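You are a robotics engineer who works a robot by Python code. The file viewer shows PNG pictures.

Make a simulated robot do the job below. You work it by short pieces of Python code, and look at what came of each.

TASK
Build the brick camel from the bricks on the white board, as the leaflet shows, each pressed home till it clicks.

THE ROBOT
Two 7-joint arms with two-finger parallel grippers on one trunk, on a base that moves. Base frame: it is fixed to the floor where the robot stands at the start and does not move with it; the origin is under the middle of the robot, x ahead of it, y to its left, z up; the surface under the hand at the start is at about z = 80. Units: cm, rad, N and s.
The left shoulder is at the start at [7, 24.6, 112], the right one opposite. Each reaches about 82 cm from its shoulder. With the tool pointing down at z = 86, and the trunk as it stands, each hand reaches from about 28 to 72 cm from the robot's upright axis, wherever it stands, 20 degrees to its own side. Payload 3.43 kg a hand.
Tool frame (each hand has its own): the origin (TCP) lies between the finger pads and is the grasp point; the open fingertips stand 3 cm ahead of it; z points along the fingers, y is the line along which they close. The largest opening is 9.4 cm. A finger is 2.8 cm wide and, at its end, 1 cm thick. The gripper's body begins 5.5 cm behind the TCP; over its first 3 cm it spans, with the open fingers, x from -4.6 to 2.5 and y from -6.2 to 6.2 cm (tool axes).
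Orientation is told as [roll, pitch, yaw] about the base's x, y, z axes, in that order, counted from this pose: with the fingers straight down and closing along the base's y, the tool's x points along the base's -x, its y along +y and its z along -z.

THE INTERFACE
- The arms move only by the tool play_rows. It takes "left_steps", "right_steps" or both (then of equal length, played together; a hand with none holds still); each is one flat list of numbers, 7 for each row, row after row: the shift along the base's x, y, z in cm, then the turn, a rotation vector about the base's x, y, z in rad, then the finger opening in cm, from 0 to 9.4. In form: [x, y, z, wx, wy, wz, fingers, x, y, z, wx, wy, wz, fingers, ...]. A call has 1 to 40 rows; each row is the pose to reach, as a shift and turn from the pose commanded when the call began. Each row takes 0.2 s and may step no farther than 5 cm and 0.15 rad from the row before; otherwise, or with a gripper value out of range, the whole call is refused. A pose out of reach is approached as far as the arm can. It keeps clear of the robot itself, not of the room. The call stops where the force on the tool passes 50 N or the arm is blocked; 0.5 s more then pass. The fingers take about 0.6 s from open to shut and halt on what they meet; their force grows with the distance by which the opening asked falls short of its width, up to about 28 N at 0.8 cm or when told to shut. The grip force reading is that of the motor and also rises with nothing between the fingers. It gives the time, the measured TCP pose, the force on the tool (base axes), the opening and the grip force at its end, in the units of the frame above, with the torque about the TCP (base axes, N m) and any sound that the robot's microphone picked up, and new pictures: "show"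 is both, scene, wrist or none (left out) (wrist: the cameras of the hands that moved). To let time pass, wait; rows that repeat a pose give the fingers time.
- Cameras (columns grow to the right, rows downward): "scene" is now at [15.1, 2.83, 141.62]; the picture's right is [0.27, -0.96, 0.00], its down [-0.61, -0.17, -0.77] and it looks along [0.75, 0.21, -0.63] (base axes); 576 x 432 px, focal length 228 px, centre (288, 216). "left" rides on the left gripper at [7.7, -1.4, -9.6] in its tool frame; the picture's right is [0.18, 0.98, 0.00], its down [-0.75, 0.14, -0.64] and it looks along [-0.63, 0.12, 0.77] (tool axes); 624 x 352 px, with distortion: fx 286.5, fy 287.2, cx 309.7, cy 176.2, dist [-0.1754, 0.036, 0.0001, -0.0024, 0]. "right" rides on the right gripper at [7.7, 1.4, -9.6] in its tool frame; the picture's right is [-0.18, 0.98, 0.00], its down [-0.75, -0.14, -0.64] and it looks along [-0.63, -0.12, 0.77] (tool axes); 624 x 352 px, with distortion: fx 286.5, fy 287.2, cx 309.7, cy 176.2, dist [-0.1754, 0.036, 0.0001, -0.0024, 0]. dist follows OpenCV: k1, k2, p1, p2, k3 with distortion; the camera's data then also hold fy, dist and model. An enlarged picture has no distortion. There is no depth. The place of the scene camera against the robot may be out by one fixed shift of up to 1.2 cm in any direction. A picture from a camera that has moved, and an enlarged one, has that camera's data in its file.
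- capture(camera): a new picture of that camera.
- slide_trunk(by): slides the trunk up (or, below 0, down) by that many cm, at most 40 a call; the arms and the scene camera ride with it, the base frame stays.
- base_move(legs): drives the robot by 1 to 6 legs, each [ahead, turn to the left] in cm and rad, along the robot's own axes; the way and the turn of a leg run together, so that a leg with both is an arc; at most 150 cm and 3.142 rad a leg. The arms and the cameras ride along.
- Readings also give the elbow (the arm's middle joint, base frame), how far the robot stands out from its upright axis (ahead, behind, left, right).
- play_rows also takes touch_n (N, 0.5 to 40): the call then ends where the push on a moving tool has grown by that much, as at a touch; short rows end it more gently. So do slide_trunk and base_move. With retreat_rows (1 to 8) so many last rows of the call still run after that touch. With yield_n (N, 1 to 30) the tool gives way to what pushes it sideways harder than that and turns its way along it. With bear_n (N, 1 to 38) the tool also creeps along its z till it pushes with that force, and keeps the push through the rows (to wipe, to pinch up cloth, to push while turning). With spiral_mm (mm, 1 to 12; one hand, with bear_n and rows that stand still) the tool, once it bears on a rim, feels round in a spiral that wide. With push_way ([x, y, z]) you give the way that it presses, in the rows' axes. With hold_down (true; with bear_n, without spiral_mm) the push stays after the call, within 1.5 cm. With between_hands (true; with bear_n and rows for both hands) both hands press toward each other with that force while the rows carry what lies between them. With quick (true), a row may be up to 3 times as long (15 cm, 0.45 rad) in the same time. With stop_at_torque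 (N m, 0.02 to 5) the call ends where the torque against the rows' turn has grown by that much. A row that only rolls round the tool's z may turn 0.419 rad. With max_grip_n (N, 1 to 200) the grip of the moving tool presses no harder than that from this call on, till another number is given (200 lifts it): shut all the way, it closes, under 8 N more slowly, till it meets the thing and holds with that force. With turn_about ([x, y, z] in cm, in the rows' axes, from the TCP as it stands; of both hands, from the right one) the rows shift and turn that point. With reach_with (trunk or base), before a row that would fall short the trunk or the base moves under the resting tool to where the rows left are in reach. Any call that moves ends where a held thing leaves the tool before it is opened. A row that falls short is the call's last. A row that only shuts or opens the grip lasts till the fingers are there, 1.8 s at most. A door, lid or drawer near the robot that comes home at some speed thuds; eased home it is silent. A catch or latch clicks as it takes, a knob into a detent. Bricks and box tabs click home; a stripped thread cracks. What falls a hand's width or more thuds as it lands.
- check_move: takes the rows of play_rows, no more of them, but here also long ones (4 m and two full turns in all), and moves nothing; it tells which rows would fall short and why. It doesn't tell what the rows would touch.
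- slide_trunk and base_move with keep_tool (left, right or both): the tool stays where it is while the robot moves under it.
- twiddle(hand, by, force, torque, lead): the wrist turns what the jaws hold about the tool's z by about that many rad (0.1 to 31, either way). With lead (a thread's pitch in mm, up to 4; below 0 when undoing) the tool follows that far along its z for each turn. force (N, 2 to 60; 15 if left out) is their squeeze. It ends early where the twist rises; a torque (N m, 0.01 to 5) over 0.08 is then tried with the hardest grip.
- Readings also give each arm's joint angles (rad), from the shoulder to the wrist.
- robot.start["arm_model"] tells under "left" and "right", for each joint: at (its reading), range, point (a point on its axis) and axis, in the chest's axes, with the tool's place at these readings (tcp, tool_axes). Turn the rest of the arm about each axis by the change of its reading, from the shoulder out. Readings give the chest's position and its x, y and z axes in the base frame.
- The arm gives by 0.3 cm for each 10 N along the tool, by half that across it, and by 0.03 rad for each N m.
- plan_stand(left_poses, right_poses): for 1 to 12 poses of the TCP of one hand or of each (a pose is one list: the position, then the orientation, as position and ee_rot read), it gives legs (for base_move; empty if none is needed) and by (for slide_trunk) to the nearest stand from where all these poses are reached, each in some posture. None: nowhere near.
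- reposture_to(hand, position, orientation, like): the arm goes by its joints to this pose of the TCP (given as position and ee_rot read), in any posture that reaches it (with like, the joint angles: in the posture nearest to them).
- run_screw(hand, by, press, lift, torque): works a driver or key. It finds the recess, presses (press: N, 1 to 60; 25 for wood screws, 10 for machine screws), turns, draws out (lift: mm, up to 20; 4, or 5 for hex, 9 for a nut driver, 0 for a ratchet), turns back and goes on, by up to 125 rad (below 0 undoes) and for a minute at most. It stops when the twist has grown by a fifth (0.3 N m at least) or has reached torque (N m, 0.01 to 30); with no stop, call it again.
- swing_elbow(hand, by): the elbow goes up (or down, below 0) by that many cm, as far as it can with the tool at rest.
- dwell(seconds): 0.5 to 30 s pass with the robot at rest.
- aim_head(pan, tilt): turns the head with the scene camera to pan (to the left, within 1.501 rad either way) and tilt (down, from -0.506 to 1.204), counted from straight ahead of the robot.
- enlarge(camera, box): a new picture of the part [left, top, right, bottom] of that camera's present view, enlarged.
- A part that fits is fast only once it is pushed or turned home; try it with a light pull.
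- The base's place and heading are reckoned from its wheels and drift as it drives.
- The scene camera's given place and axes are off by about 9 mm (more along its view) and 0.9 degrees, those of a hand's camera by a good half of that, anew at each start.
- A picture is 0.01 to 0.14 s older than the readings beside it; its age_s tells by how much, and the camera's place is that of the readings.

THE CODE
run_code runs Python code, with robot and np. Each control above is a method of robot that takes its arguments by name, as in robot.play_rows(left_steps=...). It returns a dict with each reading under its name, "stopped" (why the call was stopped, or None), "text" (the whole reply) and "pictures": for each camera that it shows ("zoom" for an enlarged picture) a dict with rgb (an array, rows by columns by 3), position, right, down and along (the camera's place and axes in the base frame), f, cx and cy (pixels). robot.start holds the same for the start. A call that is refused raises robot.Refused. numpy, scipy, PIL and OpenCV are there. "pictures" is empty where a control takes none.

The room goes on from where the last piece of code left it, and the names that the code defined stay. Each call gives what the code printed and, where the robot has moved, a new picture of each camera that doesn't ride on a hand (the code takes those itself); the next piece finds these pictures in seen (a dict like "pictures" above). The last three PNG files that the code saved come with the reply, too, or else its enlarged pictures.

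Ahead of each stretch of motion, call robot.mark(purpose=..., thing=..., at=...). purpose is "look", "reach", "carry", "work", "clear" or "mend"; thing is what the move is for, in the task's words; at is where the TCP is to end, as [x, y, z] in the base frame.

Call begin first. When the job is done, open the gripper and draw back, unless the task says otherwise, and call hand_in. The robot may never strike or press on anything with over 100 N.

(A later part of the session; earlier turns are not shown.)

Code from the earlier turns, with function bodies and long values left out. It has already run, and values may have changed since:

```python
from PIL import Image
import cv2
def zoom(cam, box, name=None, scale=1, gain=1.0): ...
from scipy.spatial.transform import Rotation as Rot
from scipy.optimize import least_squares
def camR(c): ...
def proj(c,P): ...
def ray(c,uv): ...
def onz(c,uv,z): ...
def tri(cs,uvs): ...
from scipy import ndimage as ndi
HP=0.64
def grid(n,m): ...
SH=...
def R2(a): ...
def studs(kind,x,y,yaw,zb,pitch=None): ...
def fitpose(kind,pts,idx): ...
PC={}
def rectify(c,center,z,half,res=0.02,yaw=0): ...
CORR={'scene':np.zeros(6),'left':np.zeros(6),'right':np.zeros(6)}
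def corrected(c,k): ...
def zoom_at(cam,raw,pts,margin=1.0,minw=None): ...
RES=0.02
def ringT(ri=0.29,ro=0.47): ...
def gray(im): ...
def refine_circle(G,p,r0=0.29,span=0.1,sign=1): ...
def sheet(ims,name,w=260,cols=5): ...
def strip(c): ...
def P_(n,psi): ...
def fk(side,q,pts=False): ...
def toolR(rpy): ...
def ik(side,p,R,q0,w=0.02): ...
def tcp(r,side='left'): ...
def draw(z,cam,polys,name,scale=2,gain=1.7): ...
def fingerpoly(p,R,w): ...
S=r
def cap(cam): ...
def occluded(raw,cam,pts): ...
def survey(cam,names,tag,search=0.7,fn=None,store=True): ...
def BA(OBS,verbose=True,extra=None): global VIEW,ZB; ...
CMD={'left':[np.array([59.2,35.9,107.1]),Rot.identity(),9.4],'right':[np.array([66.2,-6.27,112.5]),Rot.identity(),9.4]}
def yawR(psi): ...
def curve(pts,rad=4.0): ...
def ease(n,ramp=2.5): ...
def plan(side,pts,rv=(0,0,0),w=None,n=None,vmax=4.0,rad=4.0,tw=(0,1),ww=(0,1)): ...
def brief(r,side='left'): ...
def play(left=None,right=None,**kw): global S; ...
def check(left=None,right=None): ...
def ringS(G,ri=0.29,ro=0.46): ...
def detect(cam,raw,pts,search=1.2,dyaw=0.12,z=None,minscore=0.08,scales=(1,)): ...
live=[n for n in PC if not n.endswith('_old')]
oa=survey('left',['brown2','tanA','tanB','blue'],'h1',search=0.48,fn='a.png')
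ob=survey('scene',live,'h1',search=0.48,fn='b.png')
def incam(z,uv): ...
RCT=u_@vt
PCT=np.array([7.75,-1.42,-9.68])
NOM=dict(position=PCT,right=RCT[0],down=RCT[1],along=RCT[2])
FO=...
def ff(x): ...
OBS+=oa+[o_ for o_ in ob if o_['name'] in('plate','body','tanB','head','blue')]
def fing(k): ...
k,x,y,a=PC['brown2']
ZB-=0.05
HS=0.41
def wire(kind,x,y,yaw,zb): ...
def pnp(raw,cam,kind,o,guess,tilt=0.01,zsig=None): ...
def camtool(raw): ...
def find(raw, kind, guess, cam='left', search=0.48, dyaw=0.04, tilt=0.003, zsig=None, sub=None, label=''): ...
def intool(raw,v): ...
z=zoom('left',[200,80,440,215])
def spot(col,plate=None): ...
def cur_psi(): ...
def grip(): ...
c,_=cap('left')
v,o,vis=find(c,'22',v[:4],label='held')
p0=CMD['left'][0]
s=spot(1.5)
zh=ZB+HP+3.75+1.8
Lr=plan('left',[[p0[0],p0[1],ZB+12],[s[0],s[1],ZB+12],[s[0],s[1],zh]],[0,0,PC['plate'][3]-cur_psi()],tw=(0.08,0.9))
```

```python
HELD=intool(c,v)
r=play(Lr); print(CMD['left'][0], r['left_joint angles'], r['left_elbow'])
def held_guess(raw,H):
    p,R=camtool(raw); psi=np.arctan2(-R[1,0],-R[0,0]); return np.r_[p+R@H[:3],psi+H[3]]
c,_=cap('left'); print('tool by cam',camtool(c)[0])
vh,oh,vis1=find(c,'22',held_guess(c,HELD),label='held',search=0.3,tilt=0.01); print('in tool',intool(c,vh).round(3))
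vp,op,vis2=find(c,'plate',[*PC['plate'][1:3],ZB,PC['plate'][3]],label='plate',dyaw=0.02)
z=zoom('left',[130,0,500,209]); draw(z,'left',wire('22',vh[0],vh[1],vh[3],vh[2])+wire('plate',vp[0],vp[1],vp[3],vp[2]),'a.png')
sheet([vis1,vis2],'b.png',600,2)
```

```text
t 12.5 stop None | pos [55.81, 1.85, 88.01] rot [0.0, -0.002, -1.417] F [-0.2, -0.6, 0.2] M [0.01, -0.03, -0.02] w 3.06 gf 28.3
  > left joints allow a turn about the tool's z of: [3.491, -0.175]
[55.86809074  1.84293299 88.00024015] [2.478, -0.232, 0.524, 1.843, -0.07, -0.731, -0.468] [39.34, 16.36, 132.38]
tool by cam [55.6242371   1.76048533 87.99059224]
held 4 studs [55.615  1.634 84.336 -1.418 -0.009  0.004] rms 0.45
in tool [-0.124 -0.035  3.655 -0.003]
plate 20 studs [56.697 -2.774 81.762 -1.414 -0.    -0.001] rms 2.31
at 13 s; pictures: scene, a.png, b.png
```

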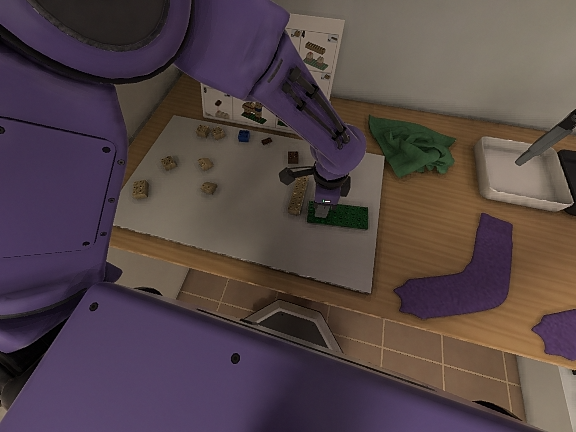

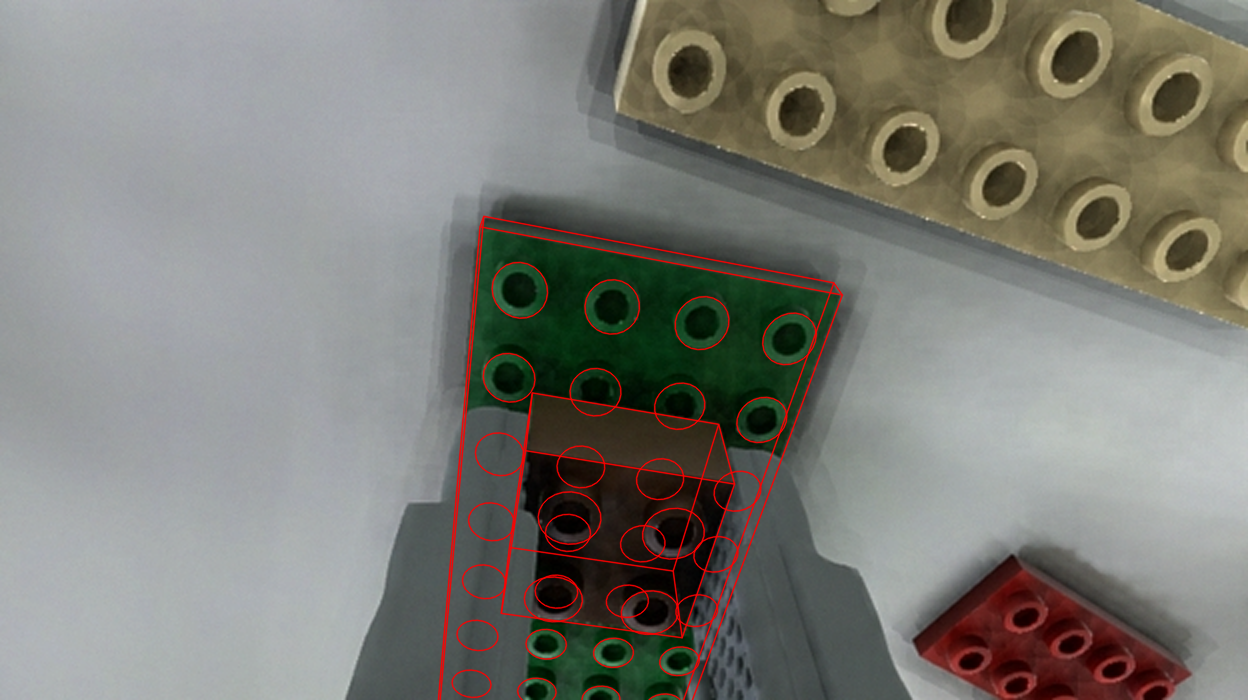

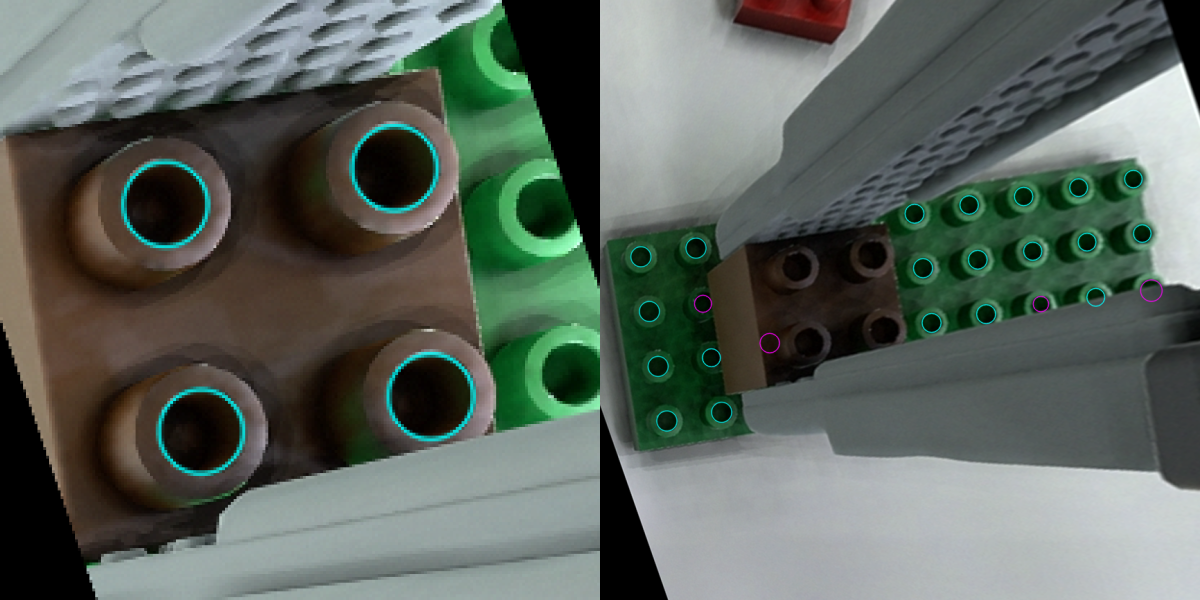

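```python
def pnp(raw,cam,kind,o,guess,tilt=0.01,zsig=None):
    c=corrected(raw,CORR[cam]); g=np.c_[SH[kind][0]*1.6,np.full(len(SH[kind][0]),SH[kind][1]+HS)][[q[0] for q in o]]
    uv=np.array([q[1] for q in o]); keep=np.ones(len(o),bool)
    def res(v):
        P=g@(Rot.from_rotvec([v[4],v[5],0])*yawR(v[3])).as_matrix().T+v[:3]; q=(P-c['position'])@camR(c).T
        return (q[:,:2]/q[:,2:]-uv)/0.0002
    def f(v): return np.r_[res(v)[keep].ravel(),v[4:]/tilt,(v[2]-guess[2])/(zsig or 1)]
    for it in range(3):
        s=least_squares(f,np.r_[guess,0,0],loss='soft_l1',f_scale=1.5); e=np.linalg.norm(res(s.x),axis=1)
        if len(o)>5: keep=e<max(2.5,3*np.median(e))
    return s.x,np.sqrt((res(s.x)[keep]**2).mean())
def err(vh,vp,col,level,dpsi=0):
    s=spot(col,[vp[0],vp[1],vp[3]]); d=np.r_[s-vh[:2],vp[2]+level-vh[2],(vp[3]+dpsi-vh[3]+np.pi)%(2*np.pi)-np.pi]
    print('to seat: dx dy dz dyaw',d.round(3)); return d
vp,e=pnp(c,'left','plate',op,vp[:4],0.003); print(vp.round(3),e)
d=err(vh,vp,1.5,HP)
def shift(d,n=3,w=None,**kw):
    u=np.array({1:[1],2:[.7,1],3:[.45,.85,1],4:[.3,.65,.9,1]}[n]); w=CMD['left'][2] if w is None else w
    return play(np.c_[u[:,None]*np.r_[d[:3],0,0,d[3]],np.full(n,w)],**kw)
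r=shift(d+[0,0,HS+0.15,0])
c,_=cap('left'); print('tool by cam',camtool(c)[0],CMD['left'][0])
vh,oh,vis1=find(c,'22',held_guess(c,HELD),label='held',search=0.3,tilt=0.01); print('in tool',intool(c,vh).round(3))
vp,op,vis2=find(c,'plate',vp[:4],label='plate',dyaw=0.0,search=0.3)
d=err(vh,vp,1.5,HP)
z=zoom('left',[210,60,430,184]); draw(z,'left',wire('22',vh[0],vh[1],vh[3],vh[2])+wire('plate',vp[0],vp[1],vp[3],vp[2])[:14],'a.png');
```

```text
[56.696 -2.772 81.766 -1.414 -0.    -0.   ] 0.9134045171767459
to seat: dx dy dz dyaw [ 0.332  0.336 -1.93   0.004]
t 13.6 stop None | pos [56.1, 2.17, 86.51] rot [0.0, -0.002, -1.417] F [0.2, -0.3, -0.3] M [-0.01, 0.0, 0.0] w 3.06 gf 27.9
  > left joints allow a turn about the tool's z of: [3.491, -0.175]
tool by cam [56.06582134  1.9478502  86.5639635 ] [56.20013405  2.17855023 86.62974147]
held 4 studs [56.067  1.798 82.903 -1.42  -0.015  0.   ] rms 0.55
in tool [-0.138 -0.028  3.661 -0.004]
plate 18 studs [56.821 -2.863 81.762 -1.416 -0.001  0.001] rms 1.17
to seat: dx dy dz dyaw [ 0.015  0.081 -0.502  0.004]
at 14 s; pictures: scene, a.png
```

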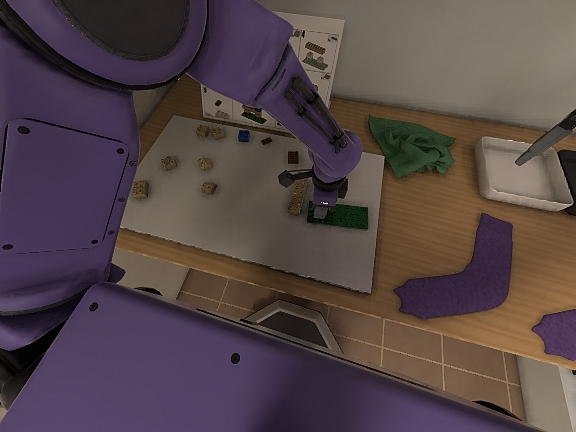

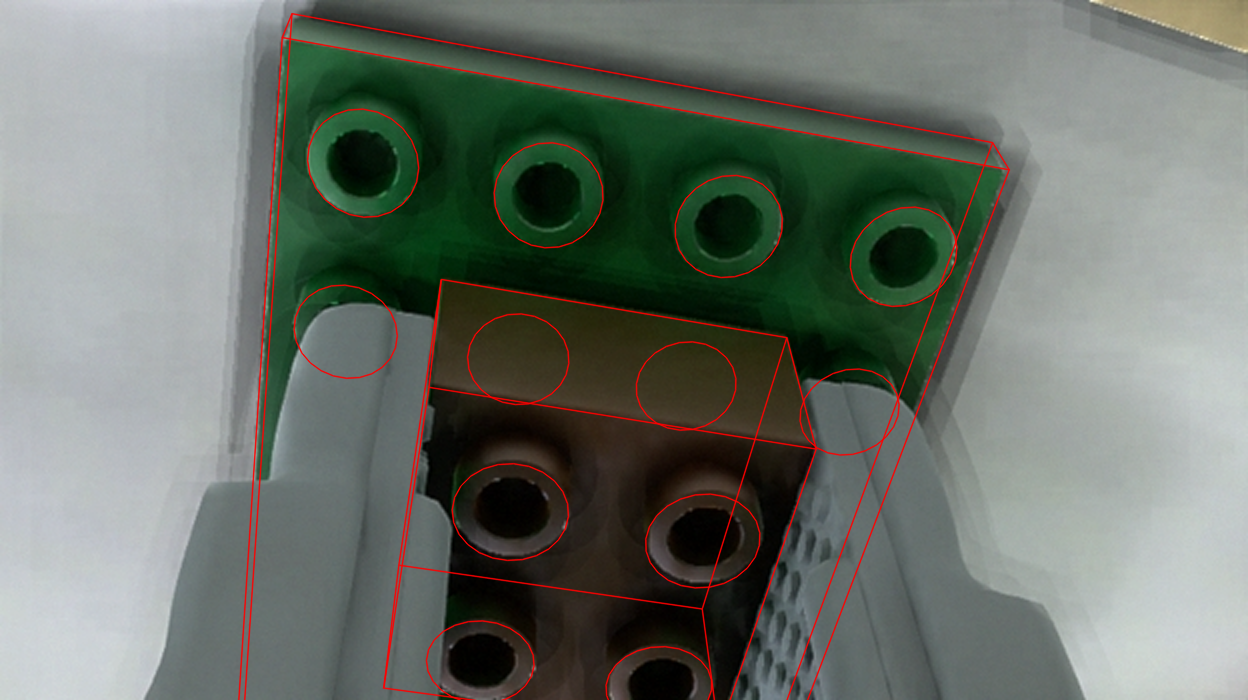

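```python
robot.mark(purpose="work",thing="brown 2x2 brick",at=[*map(float,spot(1.5)),float(ZB+HP+3.65)])
rows=np.array([[0.015,0.065,0,0,0,0.004,0],[0.015,0.065,-0.25,0,0,0.004,0],[0.015,0.065,-0.5,0,0,0.004,0]])
r=play(rows)
c,_=cap('left'); print('tool by cam',camtool(c)[0],CMD['left'][0])
vh,oh,vis1=find(c,'22',held_guess(c,HELD),label='held',search=0.3,tilt=0.01); print('in tool',intool(c,vh).round(3))
vp,op,vis2=find(c,'plate',vp[:4],label='plate',dyaw=0.0,search=0.3)
d=err(vh,vp,1.5,HP)
z=zoom('left',[210,60,430,184]); draw(z,'left',wire('22',vh[0],vh[1],vh[3],vh[2])+wire('plate',vp[0],vp[1],vp[3],vp[2])[:14],'a.png');
```

```text
t 14.5 stop None | pos [56.15, 2.19, 86.42] rot [0.0, -0.002, -1.409] F [-0.8, 3.0, 9.6] M [0.02, 0.06, 0.0] w 3.06 gf 28.4
  > left joints allow a turn about the tool's z of: [3.491, -0.175]
tool by cam [56.16584937  2.13864013 86.49411403] [56.21513405  2.24355023 86.12974147]
held 3 studs [56.178  1.97  82.803 -1.41  -0.014 -0.001] rms 0.2
in tool [-0.163 -0.025  3.691 -0.003]
plate 14 studs [56.825 -2.789 81.83  -1.415 -0.001  0.003] rms 0.94
to seat: dx dy dz dyaw [-0.098 -0.017 -0.333 -0.005]
at 14 s; pictures: scene, a.png
```

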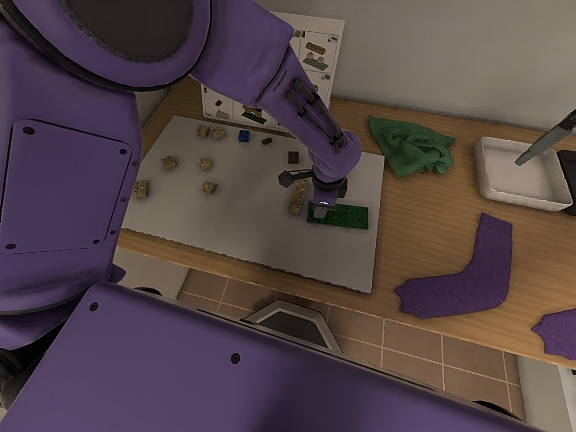

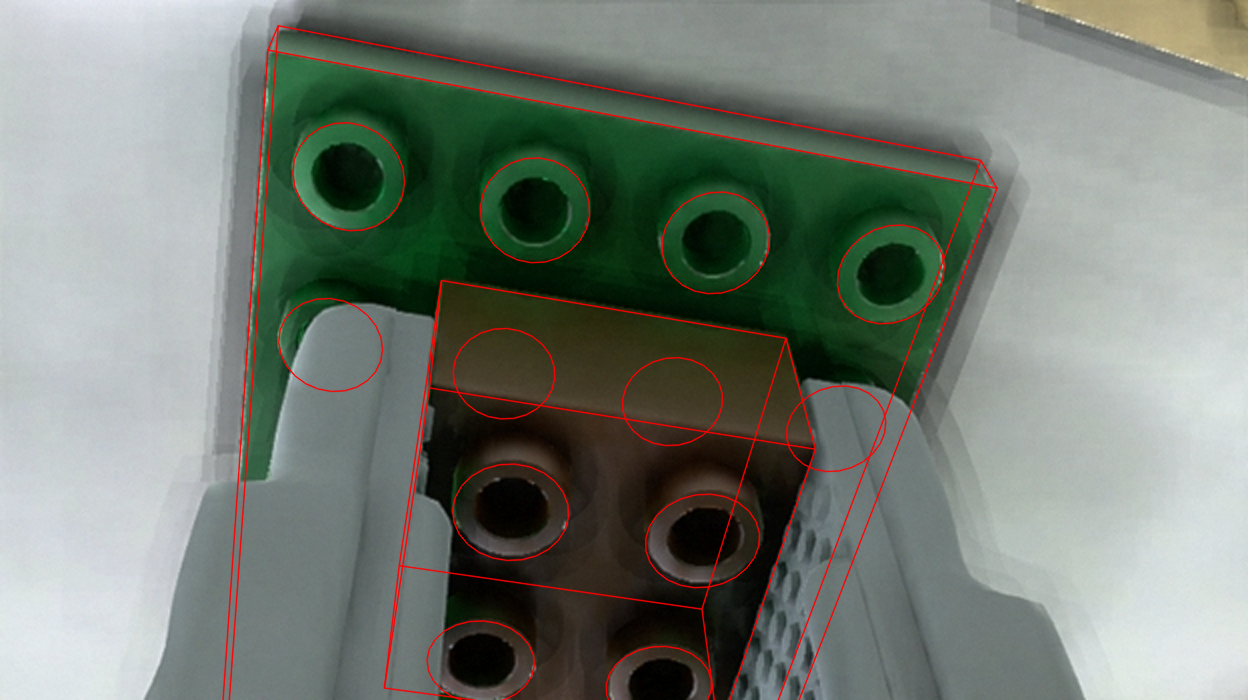

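```python
rows=np.array([[-0.11,-0.01,0.12,0,0,-0.003,0],[-0.11,-0.01,0.0,0,0,-0.003,0],[-0.11,-0.01,-0.25,0,0,-0.003,0]])
r=play(rows)
def look(kind,col,level,dpsi=0,fn='a.png'):
    global c,vh,vp,d
    c,_=cap('left'); print('tool by cam',camtool(c)[0].round(2),'cmd',CMD['left'][0].round(2))
    vh,oh,vis1=find(c,kind,held_guess(c,HELD),label='held',search=0.3,tilt=0.01); print('in tool',intool(c,vh).round(3))
    vp,op,vis2=find(c,'plate',vp[:4],label='plate',dyaw=0.0,search=0.3)
    d=err(vh,vp,col,level,dpsi)
    z=zoom('left',[210,60,430,184]); draw(z,'left',wire(kind,vh[0],vh[1],vh[3],vh[2])+wire('plate',vp[0],vp[1],vp[3],vp[2])[:14],fn)
look('22',1.5,HP)
```

```text
t 15.4 stop None | pos [56.14, 2.17, 86.42] rot [0.002, -0.002, -1.409] F [0.7, 1.8, 14.2] M [0.02, 0.14, 0.01] w 3.06 gf 27.9
  > left joints allow a turn about the tool's z of: [3.491, -0.175]
tool by cam [56.16  2.12 86.49] cmd [56.11  2.23 85.88]
held 3 studs [56.154  2.027 82.863 -1.405 -0.003 -0.002] rms 0.06
in tool [-0.082 -0.03   3.622  0.001]
plate 14 studs [56.819 -2.788 81.821 -1.415 -0.001  0.002] rms 1.13
to seat: dx dy dz dyaw [-0.078 -0.074 -0.402 -0.01 ]
at 15 s; pictures: scene, a.png
```

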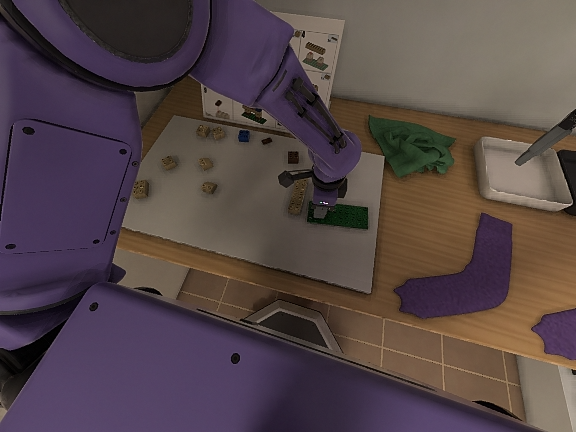

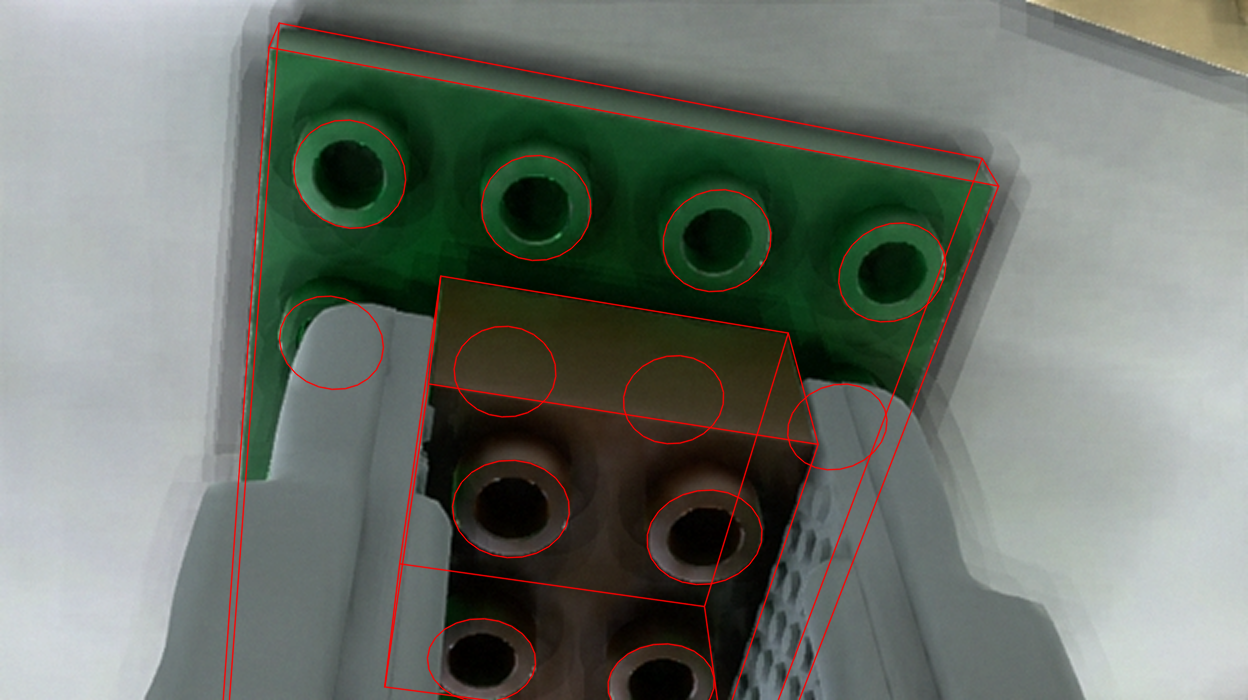

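```python
r=play(np.zeros((3,7)),bear_n=25,spiral_mm=2)
look('22',1.5,HP)
```

```text
t 18.8 stop stopped in row 3 (left hand): it sank and bears again, or is held from two sides; the commanded pose is now the measured one | pos [56.1, 2.17, 85.93] rot [0.006, -0.006, -1.414] F [-2.8, -0.2, 4.3] M [0.04, 0.32, 0.03] w 3.06 gf 27.8
  > left joints allow a turn about the tool's z of: [3.491, 0.0]
  > the left tool went since the first touch: [0.03, -0.06, -0.44]
  > heard: click
  > stopped in row 3 (left hand): it sank and bears again, or is held from two sides; the commanded pose is now the measured one
tool by cam [56.21  2.23 85.97] cmd [56.1   2.17 85.93]
held 4 studs [56.222  2.086 82.34  -1.416 -0.011  0.001] rms 0.73
in tool [-0.114 -0.038  3.627 -0.005]
plate 15 studs [56.967 -2.578 81.763 -1.412  0.    -0.   ] rms 0.83
to seat: dx dy dz dyaw [-0.014  0.076  0.063  0.004]
at 19 s; pictures: scene, a.png
```

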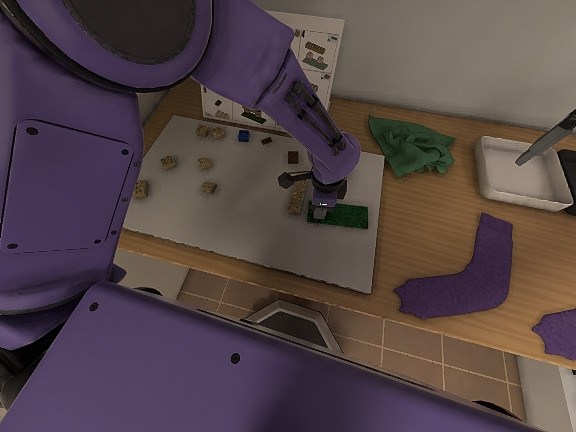

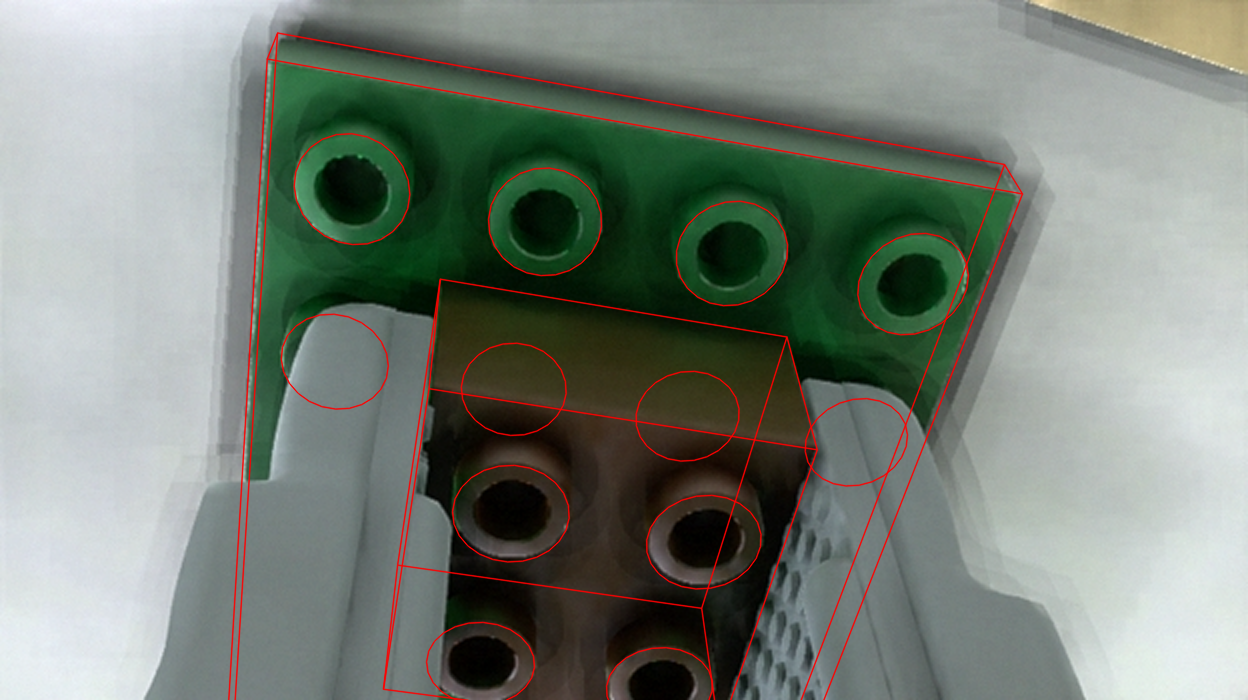

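```python
def poseM(v): return (Rot.from_rotvec([v[4],v[5],0])*yawR(v[3])).as_matrix()
def box_edges(kind,hw=0.012):
    _,h,n,m=SH[kind]; a=n*0.8-hw; b=m*0.8-hw
    E={'nb':([-a,-b*.85,0],[-a,b*.85,0]),'nt':([-a,-b*.85,h],[-a,b*.85,h]),'ft':([a,-b*.3,h],[a,b*.85,h]),
       'vl':([-a,-b,0.05],[-a,-b,min(h,1.2)-0.05]),'vr':([-a,b,0.05],[-a,b,min(h,1.2)-0.05]),
       'sr':([-a*.9,b,h],[a*.9,b,h]),'sl':([-a*.95,-b,h],[-a*.5,-b,h])}
    return E
def edge_meas(z,cam,v,E,rng=6,N=24):
    cc=corrected(z,CORR[cam]); M=poseM(v); I=np.log(z['rgb'].astype(np.float32)+6); out={}
    for nme,(A,B) in E.items():
        P=np.array(A)+np.linspace(0,1,N)[:,None]*(np.array(B)-np.array(A)); uv=proj(cc,P@M.T+v[:3])
        t=uv[-1]-uv[0]; t/=np.linalg.norm(t); nr=np.array([-t[1],t[0]]); s=np.arange(-rng,rng+.01,0.1)
        pts=uv[:,None,:]+s[None,:,None]*nr-0.5
        prof=np.stack([ndi.map_coordinates(I[...,k],[pts[...,1],pts[...,0]],order=1,mode='nearest') for k in range(3)],-1)
        out[nme]=(P,uv,nr,s,prof)
    return out
z=zoom('left',[240,85,390,170])
vt=np.r_[spot(1.5,[vp[0],vp[1],vp[3]]),vp[2]+HP,vp[3],vp[4],vp[5]]
em=edge_meas(z,'left',vt,box_edges('22'),rng=8)
print('px per cm',z['f']/14)
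for nme,(P,uv,nr,s,prof) in em.items():
    g=np.linalg.norm(ndi.gaussian_filter1d(prof.mean(0),6,axis=0,order=1,mode='nearest'),axis=1)
    print(nme,'normal',nr.round(2),'offset px',s[g.argmax()].round(2),'strength',g.max().round(3))
im=draw(z,'left',[np.array(e)@poseM(vt).T+vt[:3] for e in box_edges('22').values()]+wire('22',vt[0],vt[1],vt[3],vt[2])[6:],'a.png',gain=2.5)
Image.fromarray(cv2.resize(np.clip(z['rgb']*2.5,0,255).astype(np.uint8),None,fx=2,fy=2,interpolation=cv2.INTER_CUBIC)).save('b.png')
o,vis=detect('left',c,studs('22',vt[0],vt[1],vt[3],vt[2]),search=0.16,dyaw=0)
for q in o: print(q[0],((q[2]-studs('22',vt[0],vt[1],vt[3],vt[2])[q[0]])[:2]@R2(vt[3])).round(3),round(q[3],3))
o,vis=detect('left',c,studs('plate',vp[0],vp[1],vp[3],vp[2]),search=0.16,dyaw=0)
for q in o: print('p',q[0],((q[2]-studs('plate',vp[0],vp[1],vp[3],vp[2])[q[0]])[:2]@R2(vt[3])).round(3),round(q[3],3))
```

```text
px per cm 81.41428571428571
nb normal [-0.16  0.99] offset px 2.5 strength 0.017
nt normal [-0.15  0.99] offset px 2.7 strength 0.017
ft normal [-0.13  0.99] offset px 1.7 strength 0.001
vl normal [-0.99 -0.1 ] offset px 0.1 strength 0.059
vr normal [-0.96  0.26] offset px 2.3 strength 0.066
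sr normal [-0.95 -0.32] offset px 3.1 strength 0.055
sl normal [-0.99 -0.14] offset px -7.1 strength 0.06
0 [0.    0.003] 0.292
1 [ 0.005 -0.014] 0.292
p 0 [0.006 0.   ] 0.287
p 1 [ 0.001 -0.004] 0.29
p 2 [0.001 0.001] 0.291
p 3 [ 0.005 -0.   ] 0.294
p 17 [0.007 0.003] 0.278
p 18 [-0.004  0.006] 0.282
p 19 [-0.001  0.009] 0.289
p 21 [-0.005 -0.026] 0.291
p 22 [-0.     0.005] 0.272
p 23 [-0.003  0.   ] 0.277
p 26 [0.003 0.001] 0.27
p 27 [-0.002 -0.004] 0.265
p 30 [ 0.008 -0.007] 0.257
p 31 [ 0.008 -0.   ] 0.258
p 34 [0.01 0.  ] 0.259
p 35 [0.015 0.006] 0.259
at 19 s; pictures: a.png, b.png
```

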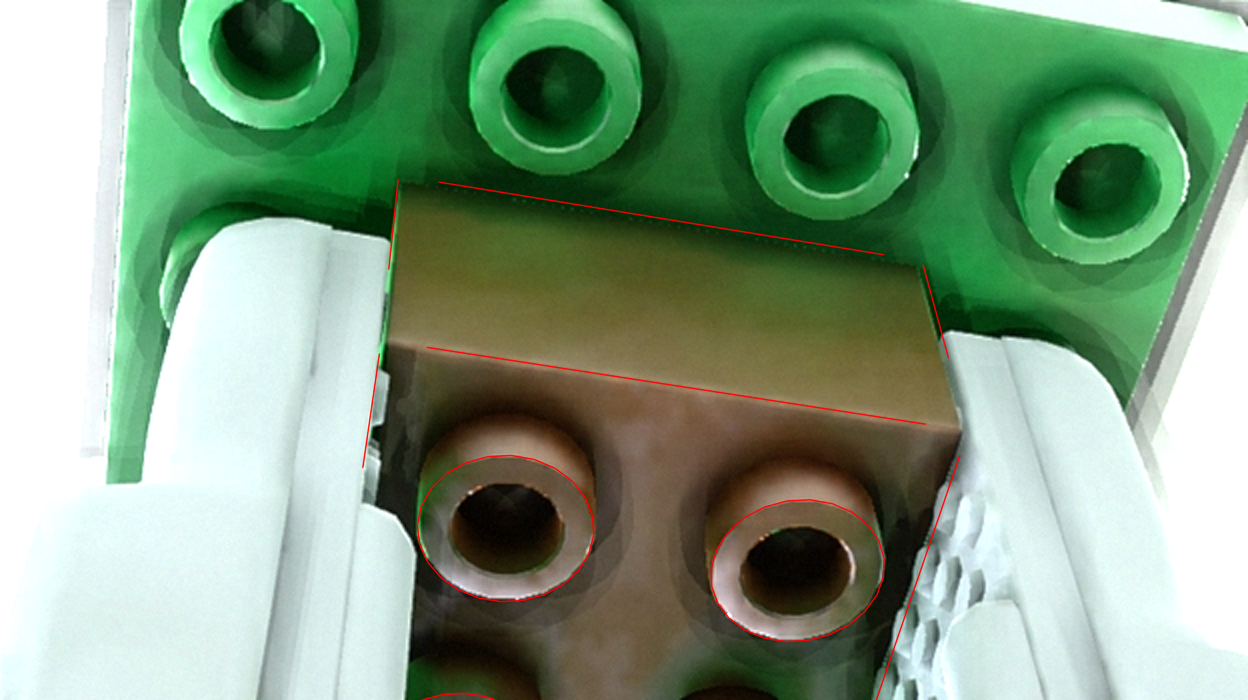

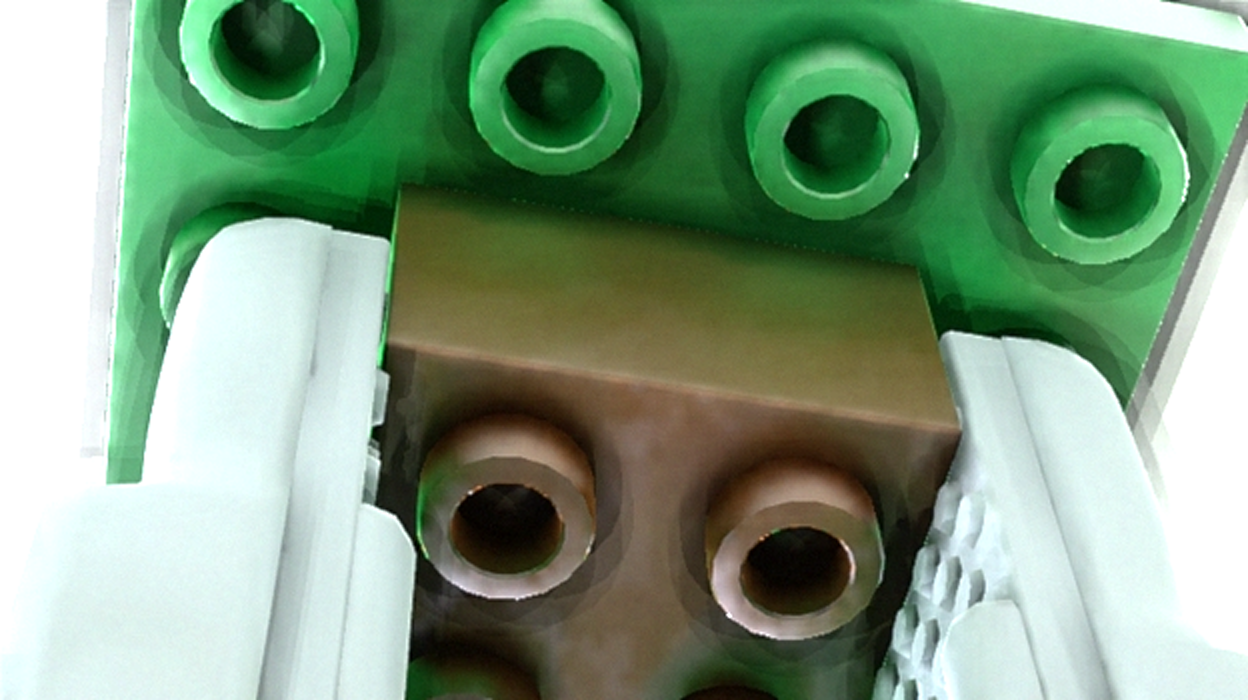

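```python
PC['plate'][1:4]=[vp[0],vp[1],vp[3]]
def sync():
    CMD['left'][0]=np.array(S['left_position'],float); CMD['left'][1]=Rot.from_euler('xyz',S['left_ee_rot'])
def turn_to(psi):
    # rotation vector from the commanded orientation to fingers-down at yaw psi
    return (yawR(psi)*CMD['left'][1].inv()).as_rotvec()
def leave_to(name,psi,off=(0,0),zh=8.0,zup=None,w=5.0,thing='',final=3.72,via=None):
    k,x,y,a=PC[name][:4]; t=np.array([x,y])+R2(psi)@np.array(off,float); p0=CMD['left'][0]
    zup=zup or max(p0[2]+5,ZB+11)
    pts=[[p0[0],p0[1],zup]]+(via or [])+[[t[0],t[1],max(ZB+zh+3,min(zup,ZB+14))],[t[0],t[1],ZB+zh]]
    robot.mark(purpose="clear",thing=LAST[0],at=[float(p0[0]),float(p0[1]),float(zup)])
    play(np.array([[0,0,0,0,0,0,w]]))
    L_=curve([p0]+pts)[1][-1]
    rows=plan('left',pts,turn_to(psi),w,tw=(min(0.3,4.0/L_),1-min(0.2,2/L_)))
    robot.mark(purpose="reach",thing=thing,at=[float(t[0]),float(t[1]),float(ZB+final)])
    return play(rows)
def see_piece(name,psi,fn='a.png',zs=0.15):
    global c,v
    k,x,y,a=PC[name][:4]; c,_=cap('left'); print('tool by cam',camtool(c)[0].round(2),'cmd',CMD['left'][0].round(2))
    v,o,vis=find(c,k,[x,y,ZB,a],label=name,zsig=zs)
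    if v is None: Image.fromarray(c['rgb']).resize((1248,704)).save(fn); return
    print('moved',(v[[0,1,3]]-[x,y,a]).round(3),'in tool',intool(c,v).round(3))
    z=zoom('left',[150,0,490,192]); draw(z,'left',wire(k,v[0],v[1],v[3],v[2]),fn); return o
sync(); LAST=['brown 2x2 brick']
psi=PC['brown1'][3]-np.pi/2
r=leave_to('brown1',psi,thing='second brown 2x2 brick'); print(r['left_joint angles'])
o=see_piece('brown1',psi)
zoom('scene',[270,130,390,240],'b.png',2,1.8);
```

```text
t 19.7 stop None | pos [56.15, 2.17, 85.94] rot [0.006, -0.006, -1.414] F [-0.1, 0.1, -0.9] M [0.01, 0.0, 0.0] w 5.03 gf 0.1
  > left joints allow a turn about the tool's z of: [3.491, 0.0]
t 22.3 stop None | pos [71.65, 13.69, 89.71] rot [0.0, -0.004, -1.289] F [-0.3, -0.2, 0.1] M [0.0, 0.01, 0.0] w 5.03 gf 0.1
  > left joints allow a turn about the tool's z of: [2.967, -2.269]
[2.199, 0.003, 0.321, 1.332, -0.033, -1.075, -0.607]
tool by cam [71.57 13.57 89.77] cmd [71.54 13.78 89.81]
brown1 only 1
at 22 s; pictures: scene, a.png, b.png
```

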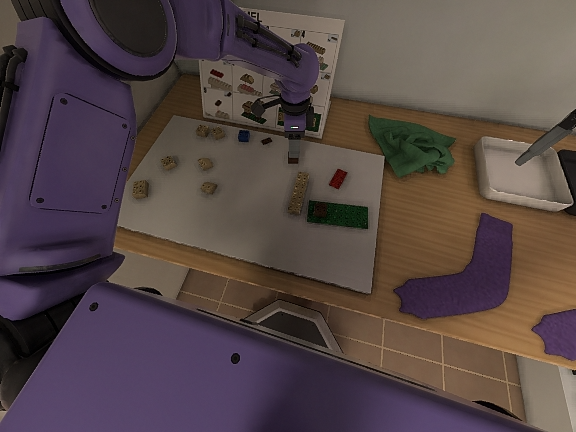

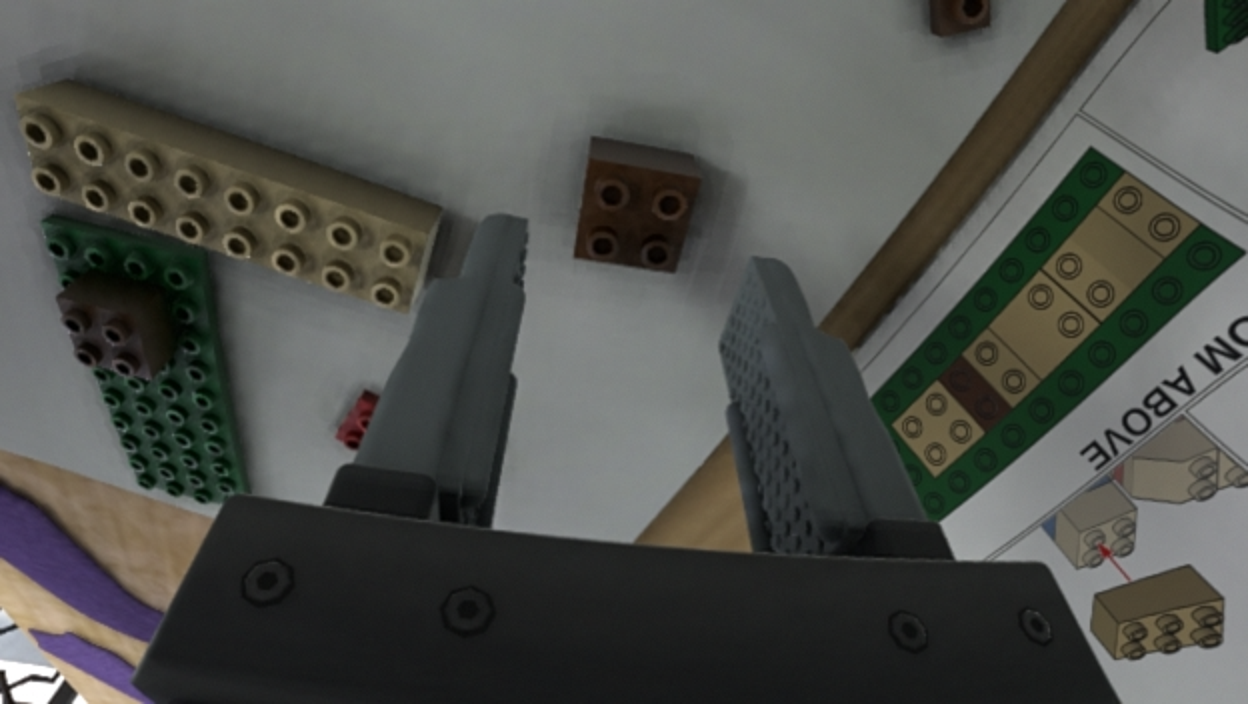

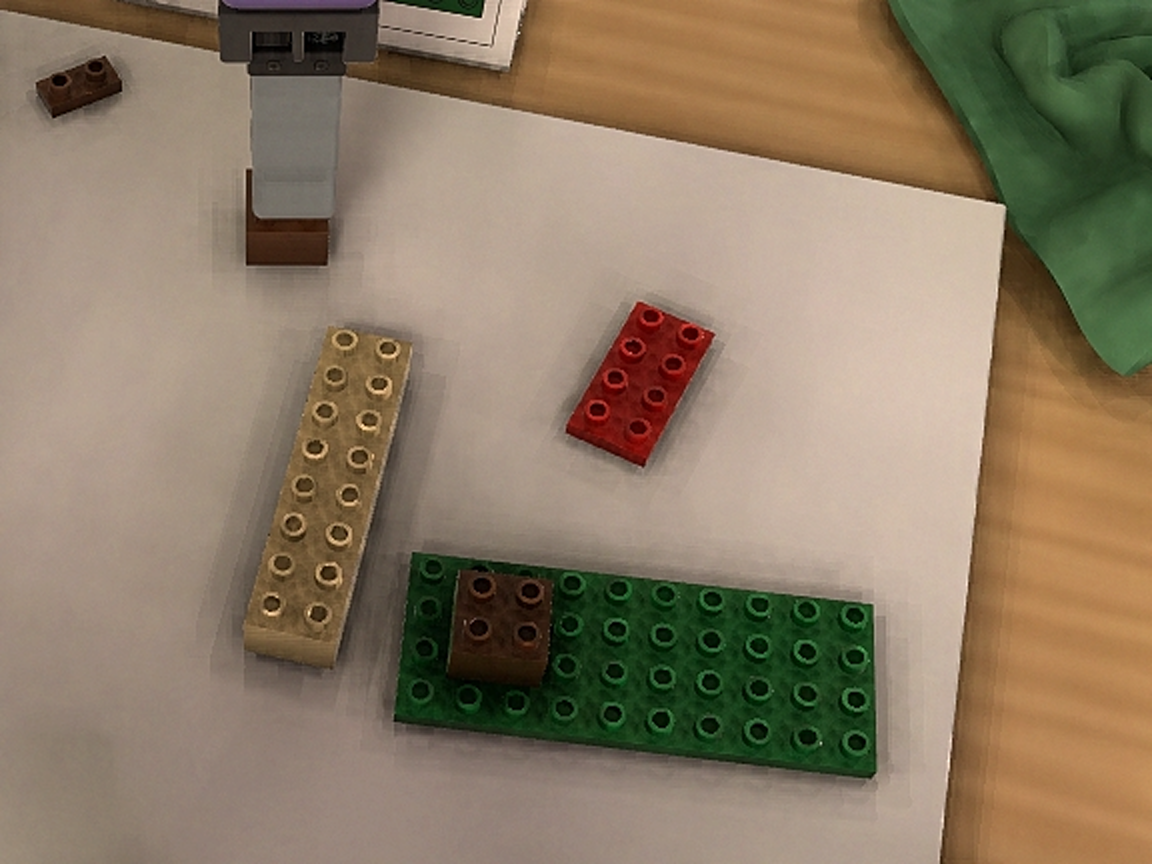

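```python
k,x,y,a=PC['brown1']
o,vis=detect('left',c,studs(k,x,y,a,ZB),search=0.48,dyaw=0.04); print(o)
o2,vis2=detect('left',c,studs(k,x,y,a,ZB),search=0.16,dyaw=0.0); print(o2)
sheet([vis,vis2],'a.png',600,2)
```

```text
[]
[]
at 22 s; pictures: a.png
```

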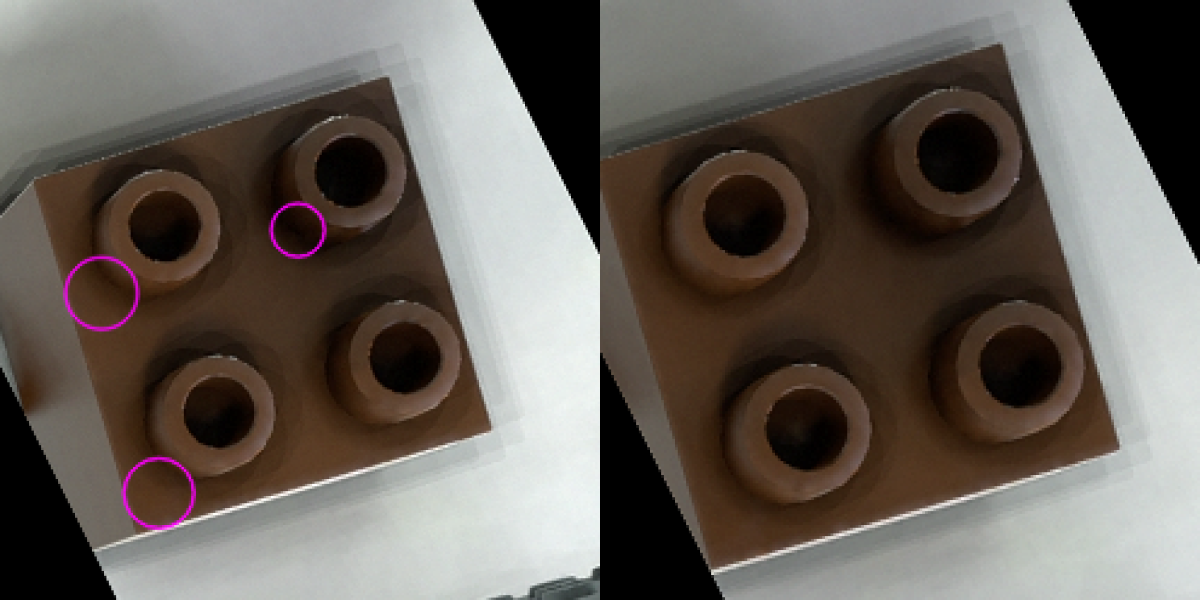

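```python
def refine2(I,p):
    th=np.linspace(0,2*np.pi,64,endpoint=False); D=np.c_[np.cos(th),np.sin(th)]; p=np.array(p,float); rr=[0.29,0.47]
    for it in range(2):
        A=[];b=[];W=[]
        for j,sg in ((0,1),(1,-1)):
            rs=np.arange(rr[j]-0.06,rr[j]+0.0601,0.004)/RES; pts=p+D[:,None,:]*rs[None,:,None]
            v=ndi.map_coordinates(I,[pts[...,1],pts[...,0]],order=1)
            g=sg*ndi.gaussian_filter1d(v,3.5,axis=1,order=1,mode='nearest'); k=g.argmax(1)
            gm=g.max(1)*((k>2)&(k<len(rs)-3)); w=np.clip(gm/ (np.median(gm)+1e-6),0,1)
            A.append(np.c_[D,np.full(64,1-j),np.full(64,j)]); b.append(rs[k]); W.append(w*(1 if j==0 else 0.8))
        A=np.vstack(A);b=np.concatenate(b);W=np.concatenate(W)+1e-4; ww=W.copy()
        for _ in range(6):
            s=np.linalg.lstsq(A*ww[:,None],b*ww,rcond=None)[0]; res=b-A@s; ww=W/np.sqrt(1+(res/0.5)**2)
        p=p+s[:2]; rr=[np.clip(s[2]*RES,0.24,0.34),np.clip(s[3]*RES,0.43,0.52)]
    return p,rr,np.percentile(np.abs(res[:64]),70)*RES
def detect(cam,raw,pts,search=1.2,dyaw=0.12,z=None,minscore=0.06):
    if z is None: z=zoom_at(cam,raw,pts,margin=0.7+search*0.8)
    if z is None: return [],np.zeros((9,9,3),np.uint8)
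    c=corrected(z,CORR[cam]); ctr=pts.mean(0)
    half=np.abs(pts[:,:2]-ctr[:2]).max()+search+1.0
    im=rectify(c,ctr,ctr[2],half,RES); n=im.shape[0]; mid=(n-1)/2
    valid=cv2.erode((rectify(dict(c,rgb=np.full_like(z['rgb'],200)),ctr,ctr[2],half,RES)[...,0]>190).astype(np.uint8),np.ones((41,41)))>0
    G=gray(im); S_=(ringS(G)*valid).astype(np.float32); Lin=im.astype(np.float32).sum(2)
    loc=np.stack([-(pts[:,1]-ctr[1]),-(pts[:,0]-ctr[0])],1)/RES
    Sm=np.sqrt(np.clip(cv2.dilate(S_,np.ones((5,5))),0,1.5)); k=int(search/RES); best=(-1,)
    for a in np.arange(-dyaw,dyaw+1e-6,0.02):
        q=np.round(loc@R2(a).T+mid).astype(int); acc=0
        for x,y in q: acc=acc+Sm[np.clip(np.arange(y-k,y+k+1),0,n-1)][:,np.clip(np.arange(x-k,x+k+1),0,n-1)]
        j=np.unravel_index(acc.argmax(),acc.shape)
        if acc[j]>best[0]: best=(acc[j],q+[j[1]-k,j[0]-k])
    out=[]; vis=np.clip(im*1.7,0,255).astype(np.uint8)
    for i,(x,y) in enumerate(best[1]):
        if not(8<x<n-9 and 8<y<n-9): continue
        w=S_[y-8:y+9,x-8:x+9]; j=np.unravel_index(w.argmax(),w.shape)
        if w[j]<minscore: continue
        p,r,e=refine_circle(G,[x+j[1]-8,y+j[0]-8])
        if not 0.2<r<0.36: continue
        p,rr,e=refine2(Lin,p); ok=0.26<rr[0]<0.325 and e<0.02
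        for r in rr: cv2.circle(vis,(int(p[0]*16),int(p[1]*16)),int(r/RES*16),(0,255,255) if ok else (255,0,255),1,cv2.LINE_AA,4)
        if ok:
            P=np.array([ctr[0]-(p[1]-mid)*RES,ctr[1]-(p[0]-mid)*RES,ctr[2]]); q=(P-c['position'])@camR(c).T
            out.append((i,q[:2]/q[2],P,rr,w[j]))
    return out,vis
o=see_piece('brown1',psi); print([np.round(q[3],3) for q in o])
for _ in range(3): find(c,k,[x,y,ZB,a],label='free z')
vb,ob_,vis=find(c,'82',[*PC['body'][1:3],ZB,PC['body'][3]],label='body')
vp2,op2,vis2=find(c,'plate',[*PC['plate'][1:3],ZB,PC['plate'][3]],label='plate')
s=spot(1.5,vp2[[0,1,3]]); v1,o1,vis3=find(c,'22',[*s,vp2[2]+HP,vp2[3]],label='leg'); err(v1,vp2,1.5,HP)
cs3,_=cap('scene'); vp3,op3,vis2=find(cs3,'plate',[*PC['plate'][1:3],ZB,PC['plate'][3]],cam='scene',label='plate scene',zsig=0.02)
s=spot(1.5,vp3[[0,1,3]]); v1,o1,vis3=find(cs3,'22',[*s,vp3[2]+HP,vp3[3]],cam='scene',label='leg scene',zsig=0.001); err(v1,vp3,1.5,HP);
```

```text
tool by cam [71.57 13.57 89.77] cmd [71.54 13.78 89.81]
brown1 4 studs [71.596 13.916 81.846  0.285 -0.001 -0.001] rms 0.26
moved [0.056 0.135 0.001] in tool [0.368 0.125 7.922 1.572]
[array([0.294, 0.463]), array([0.294, 0.466]), array([0.293, 0.462]), array([0.293, 0.464])]
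free z 4 studs [71.596 13.917 81.848  0.285 -0.001 -0.001] rms 0.3
free z 4 studs [71.597 13.915 81.844  0.285 -0.001 -0.001] rms 0.28
free z 4 studs [71.597 13.915 81.844  0.285 -0.001 -0.001] rms 0.29
body 16 studs [60.067  8.952 81.831  0.046 -0.003  0.001] rms 0.51
plate 30 studs [56.838 -2.744 81.87  -1.415 -0.001  0.001] rms 0.72
leg 4 studs [56.08   1.987 82.498 -1.416 -0.001  0.001] rms 0.17
to seat: dx dy dz dyaw [0.012 0.011 0.011 0.002]
plate scene 34 studs [56.717 -2.869 81.792 -1.414  0.002 -0.   ] rms 0.27
leg scene 4 studs [55.974  1.867 82.432 -1.416  0.     0.   ] rms 0.15
to seat: dx dy dz dyaw [-0.004  0.005  0.     0.002]
at 22 s; pictures: a.png
```

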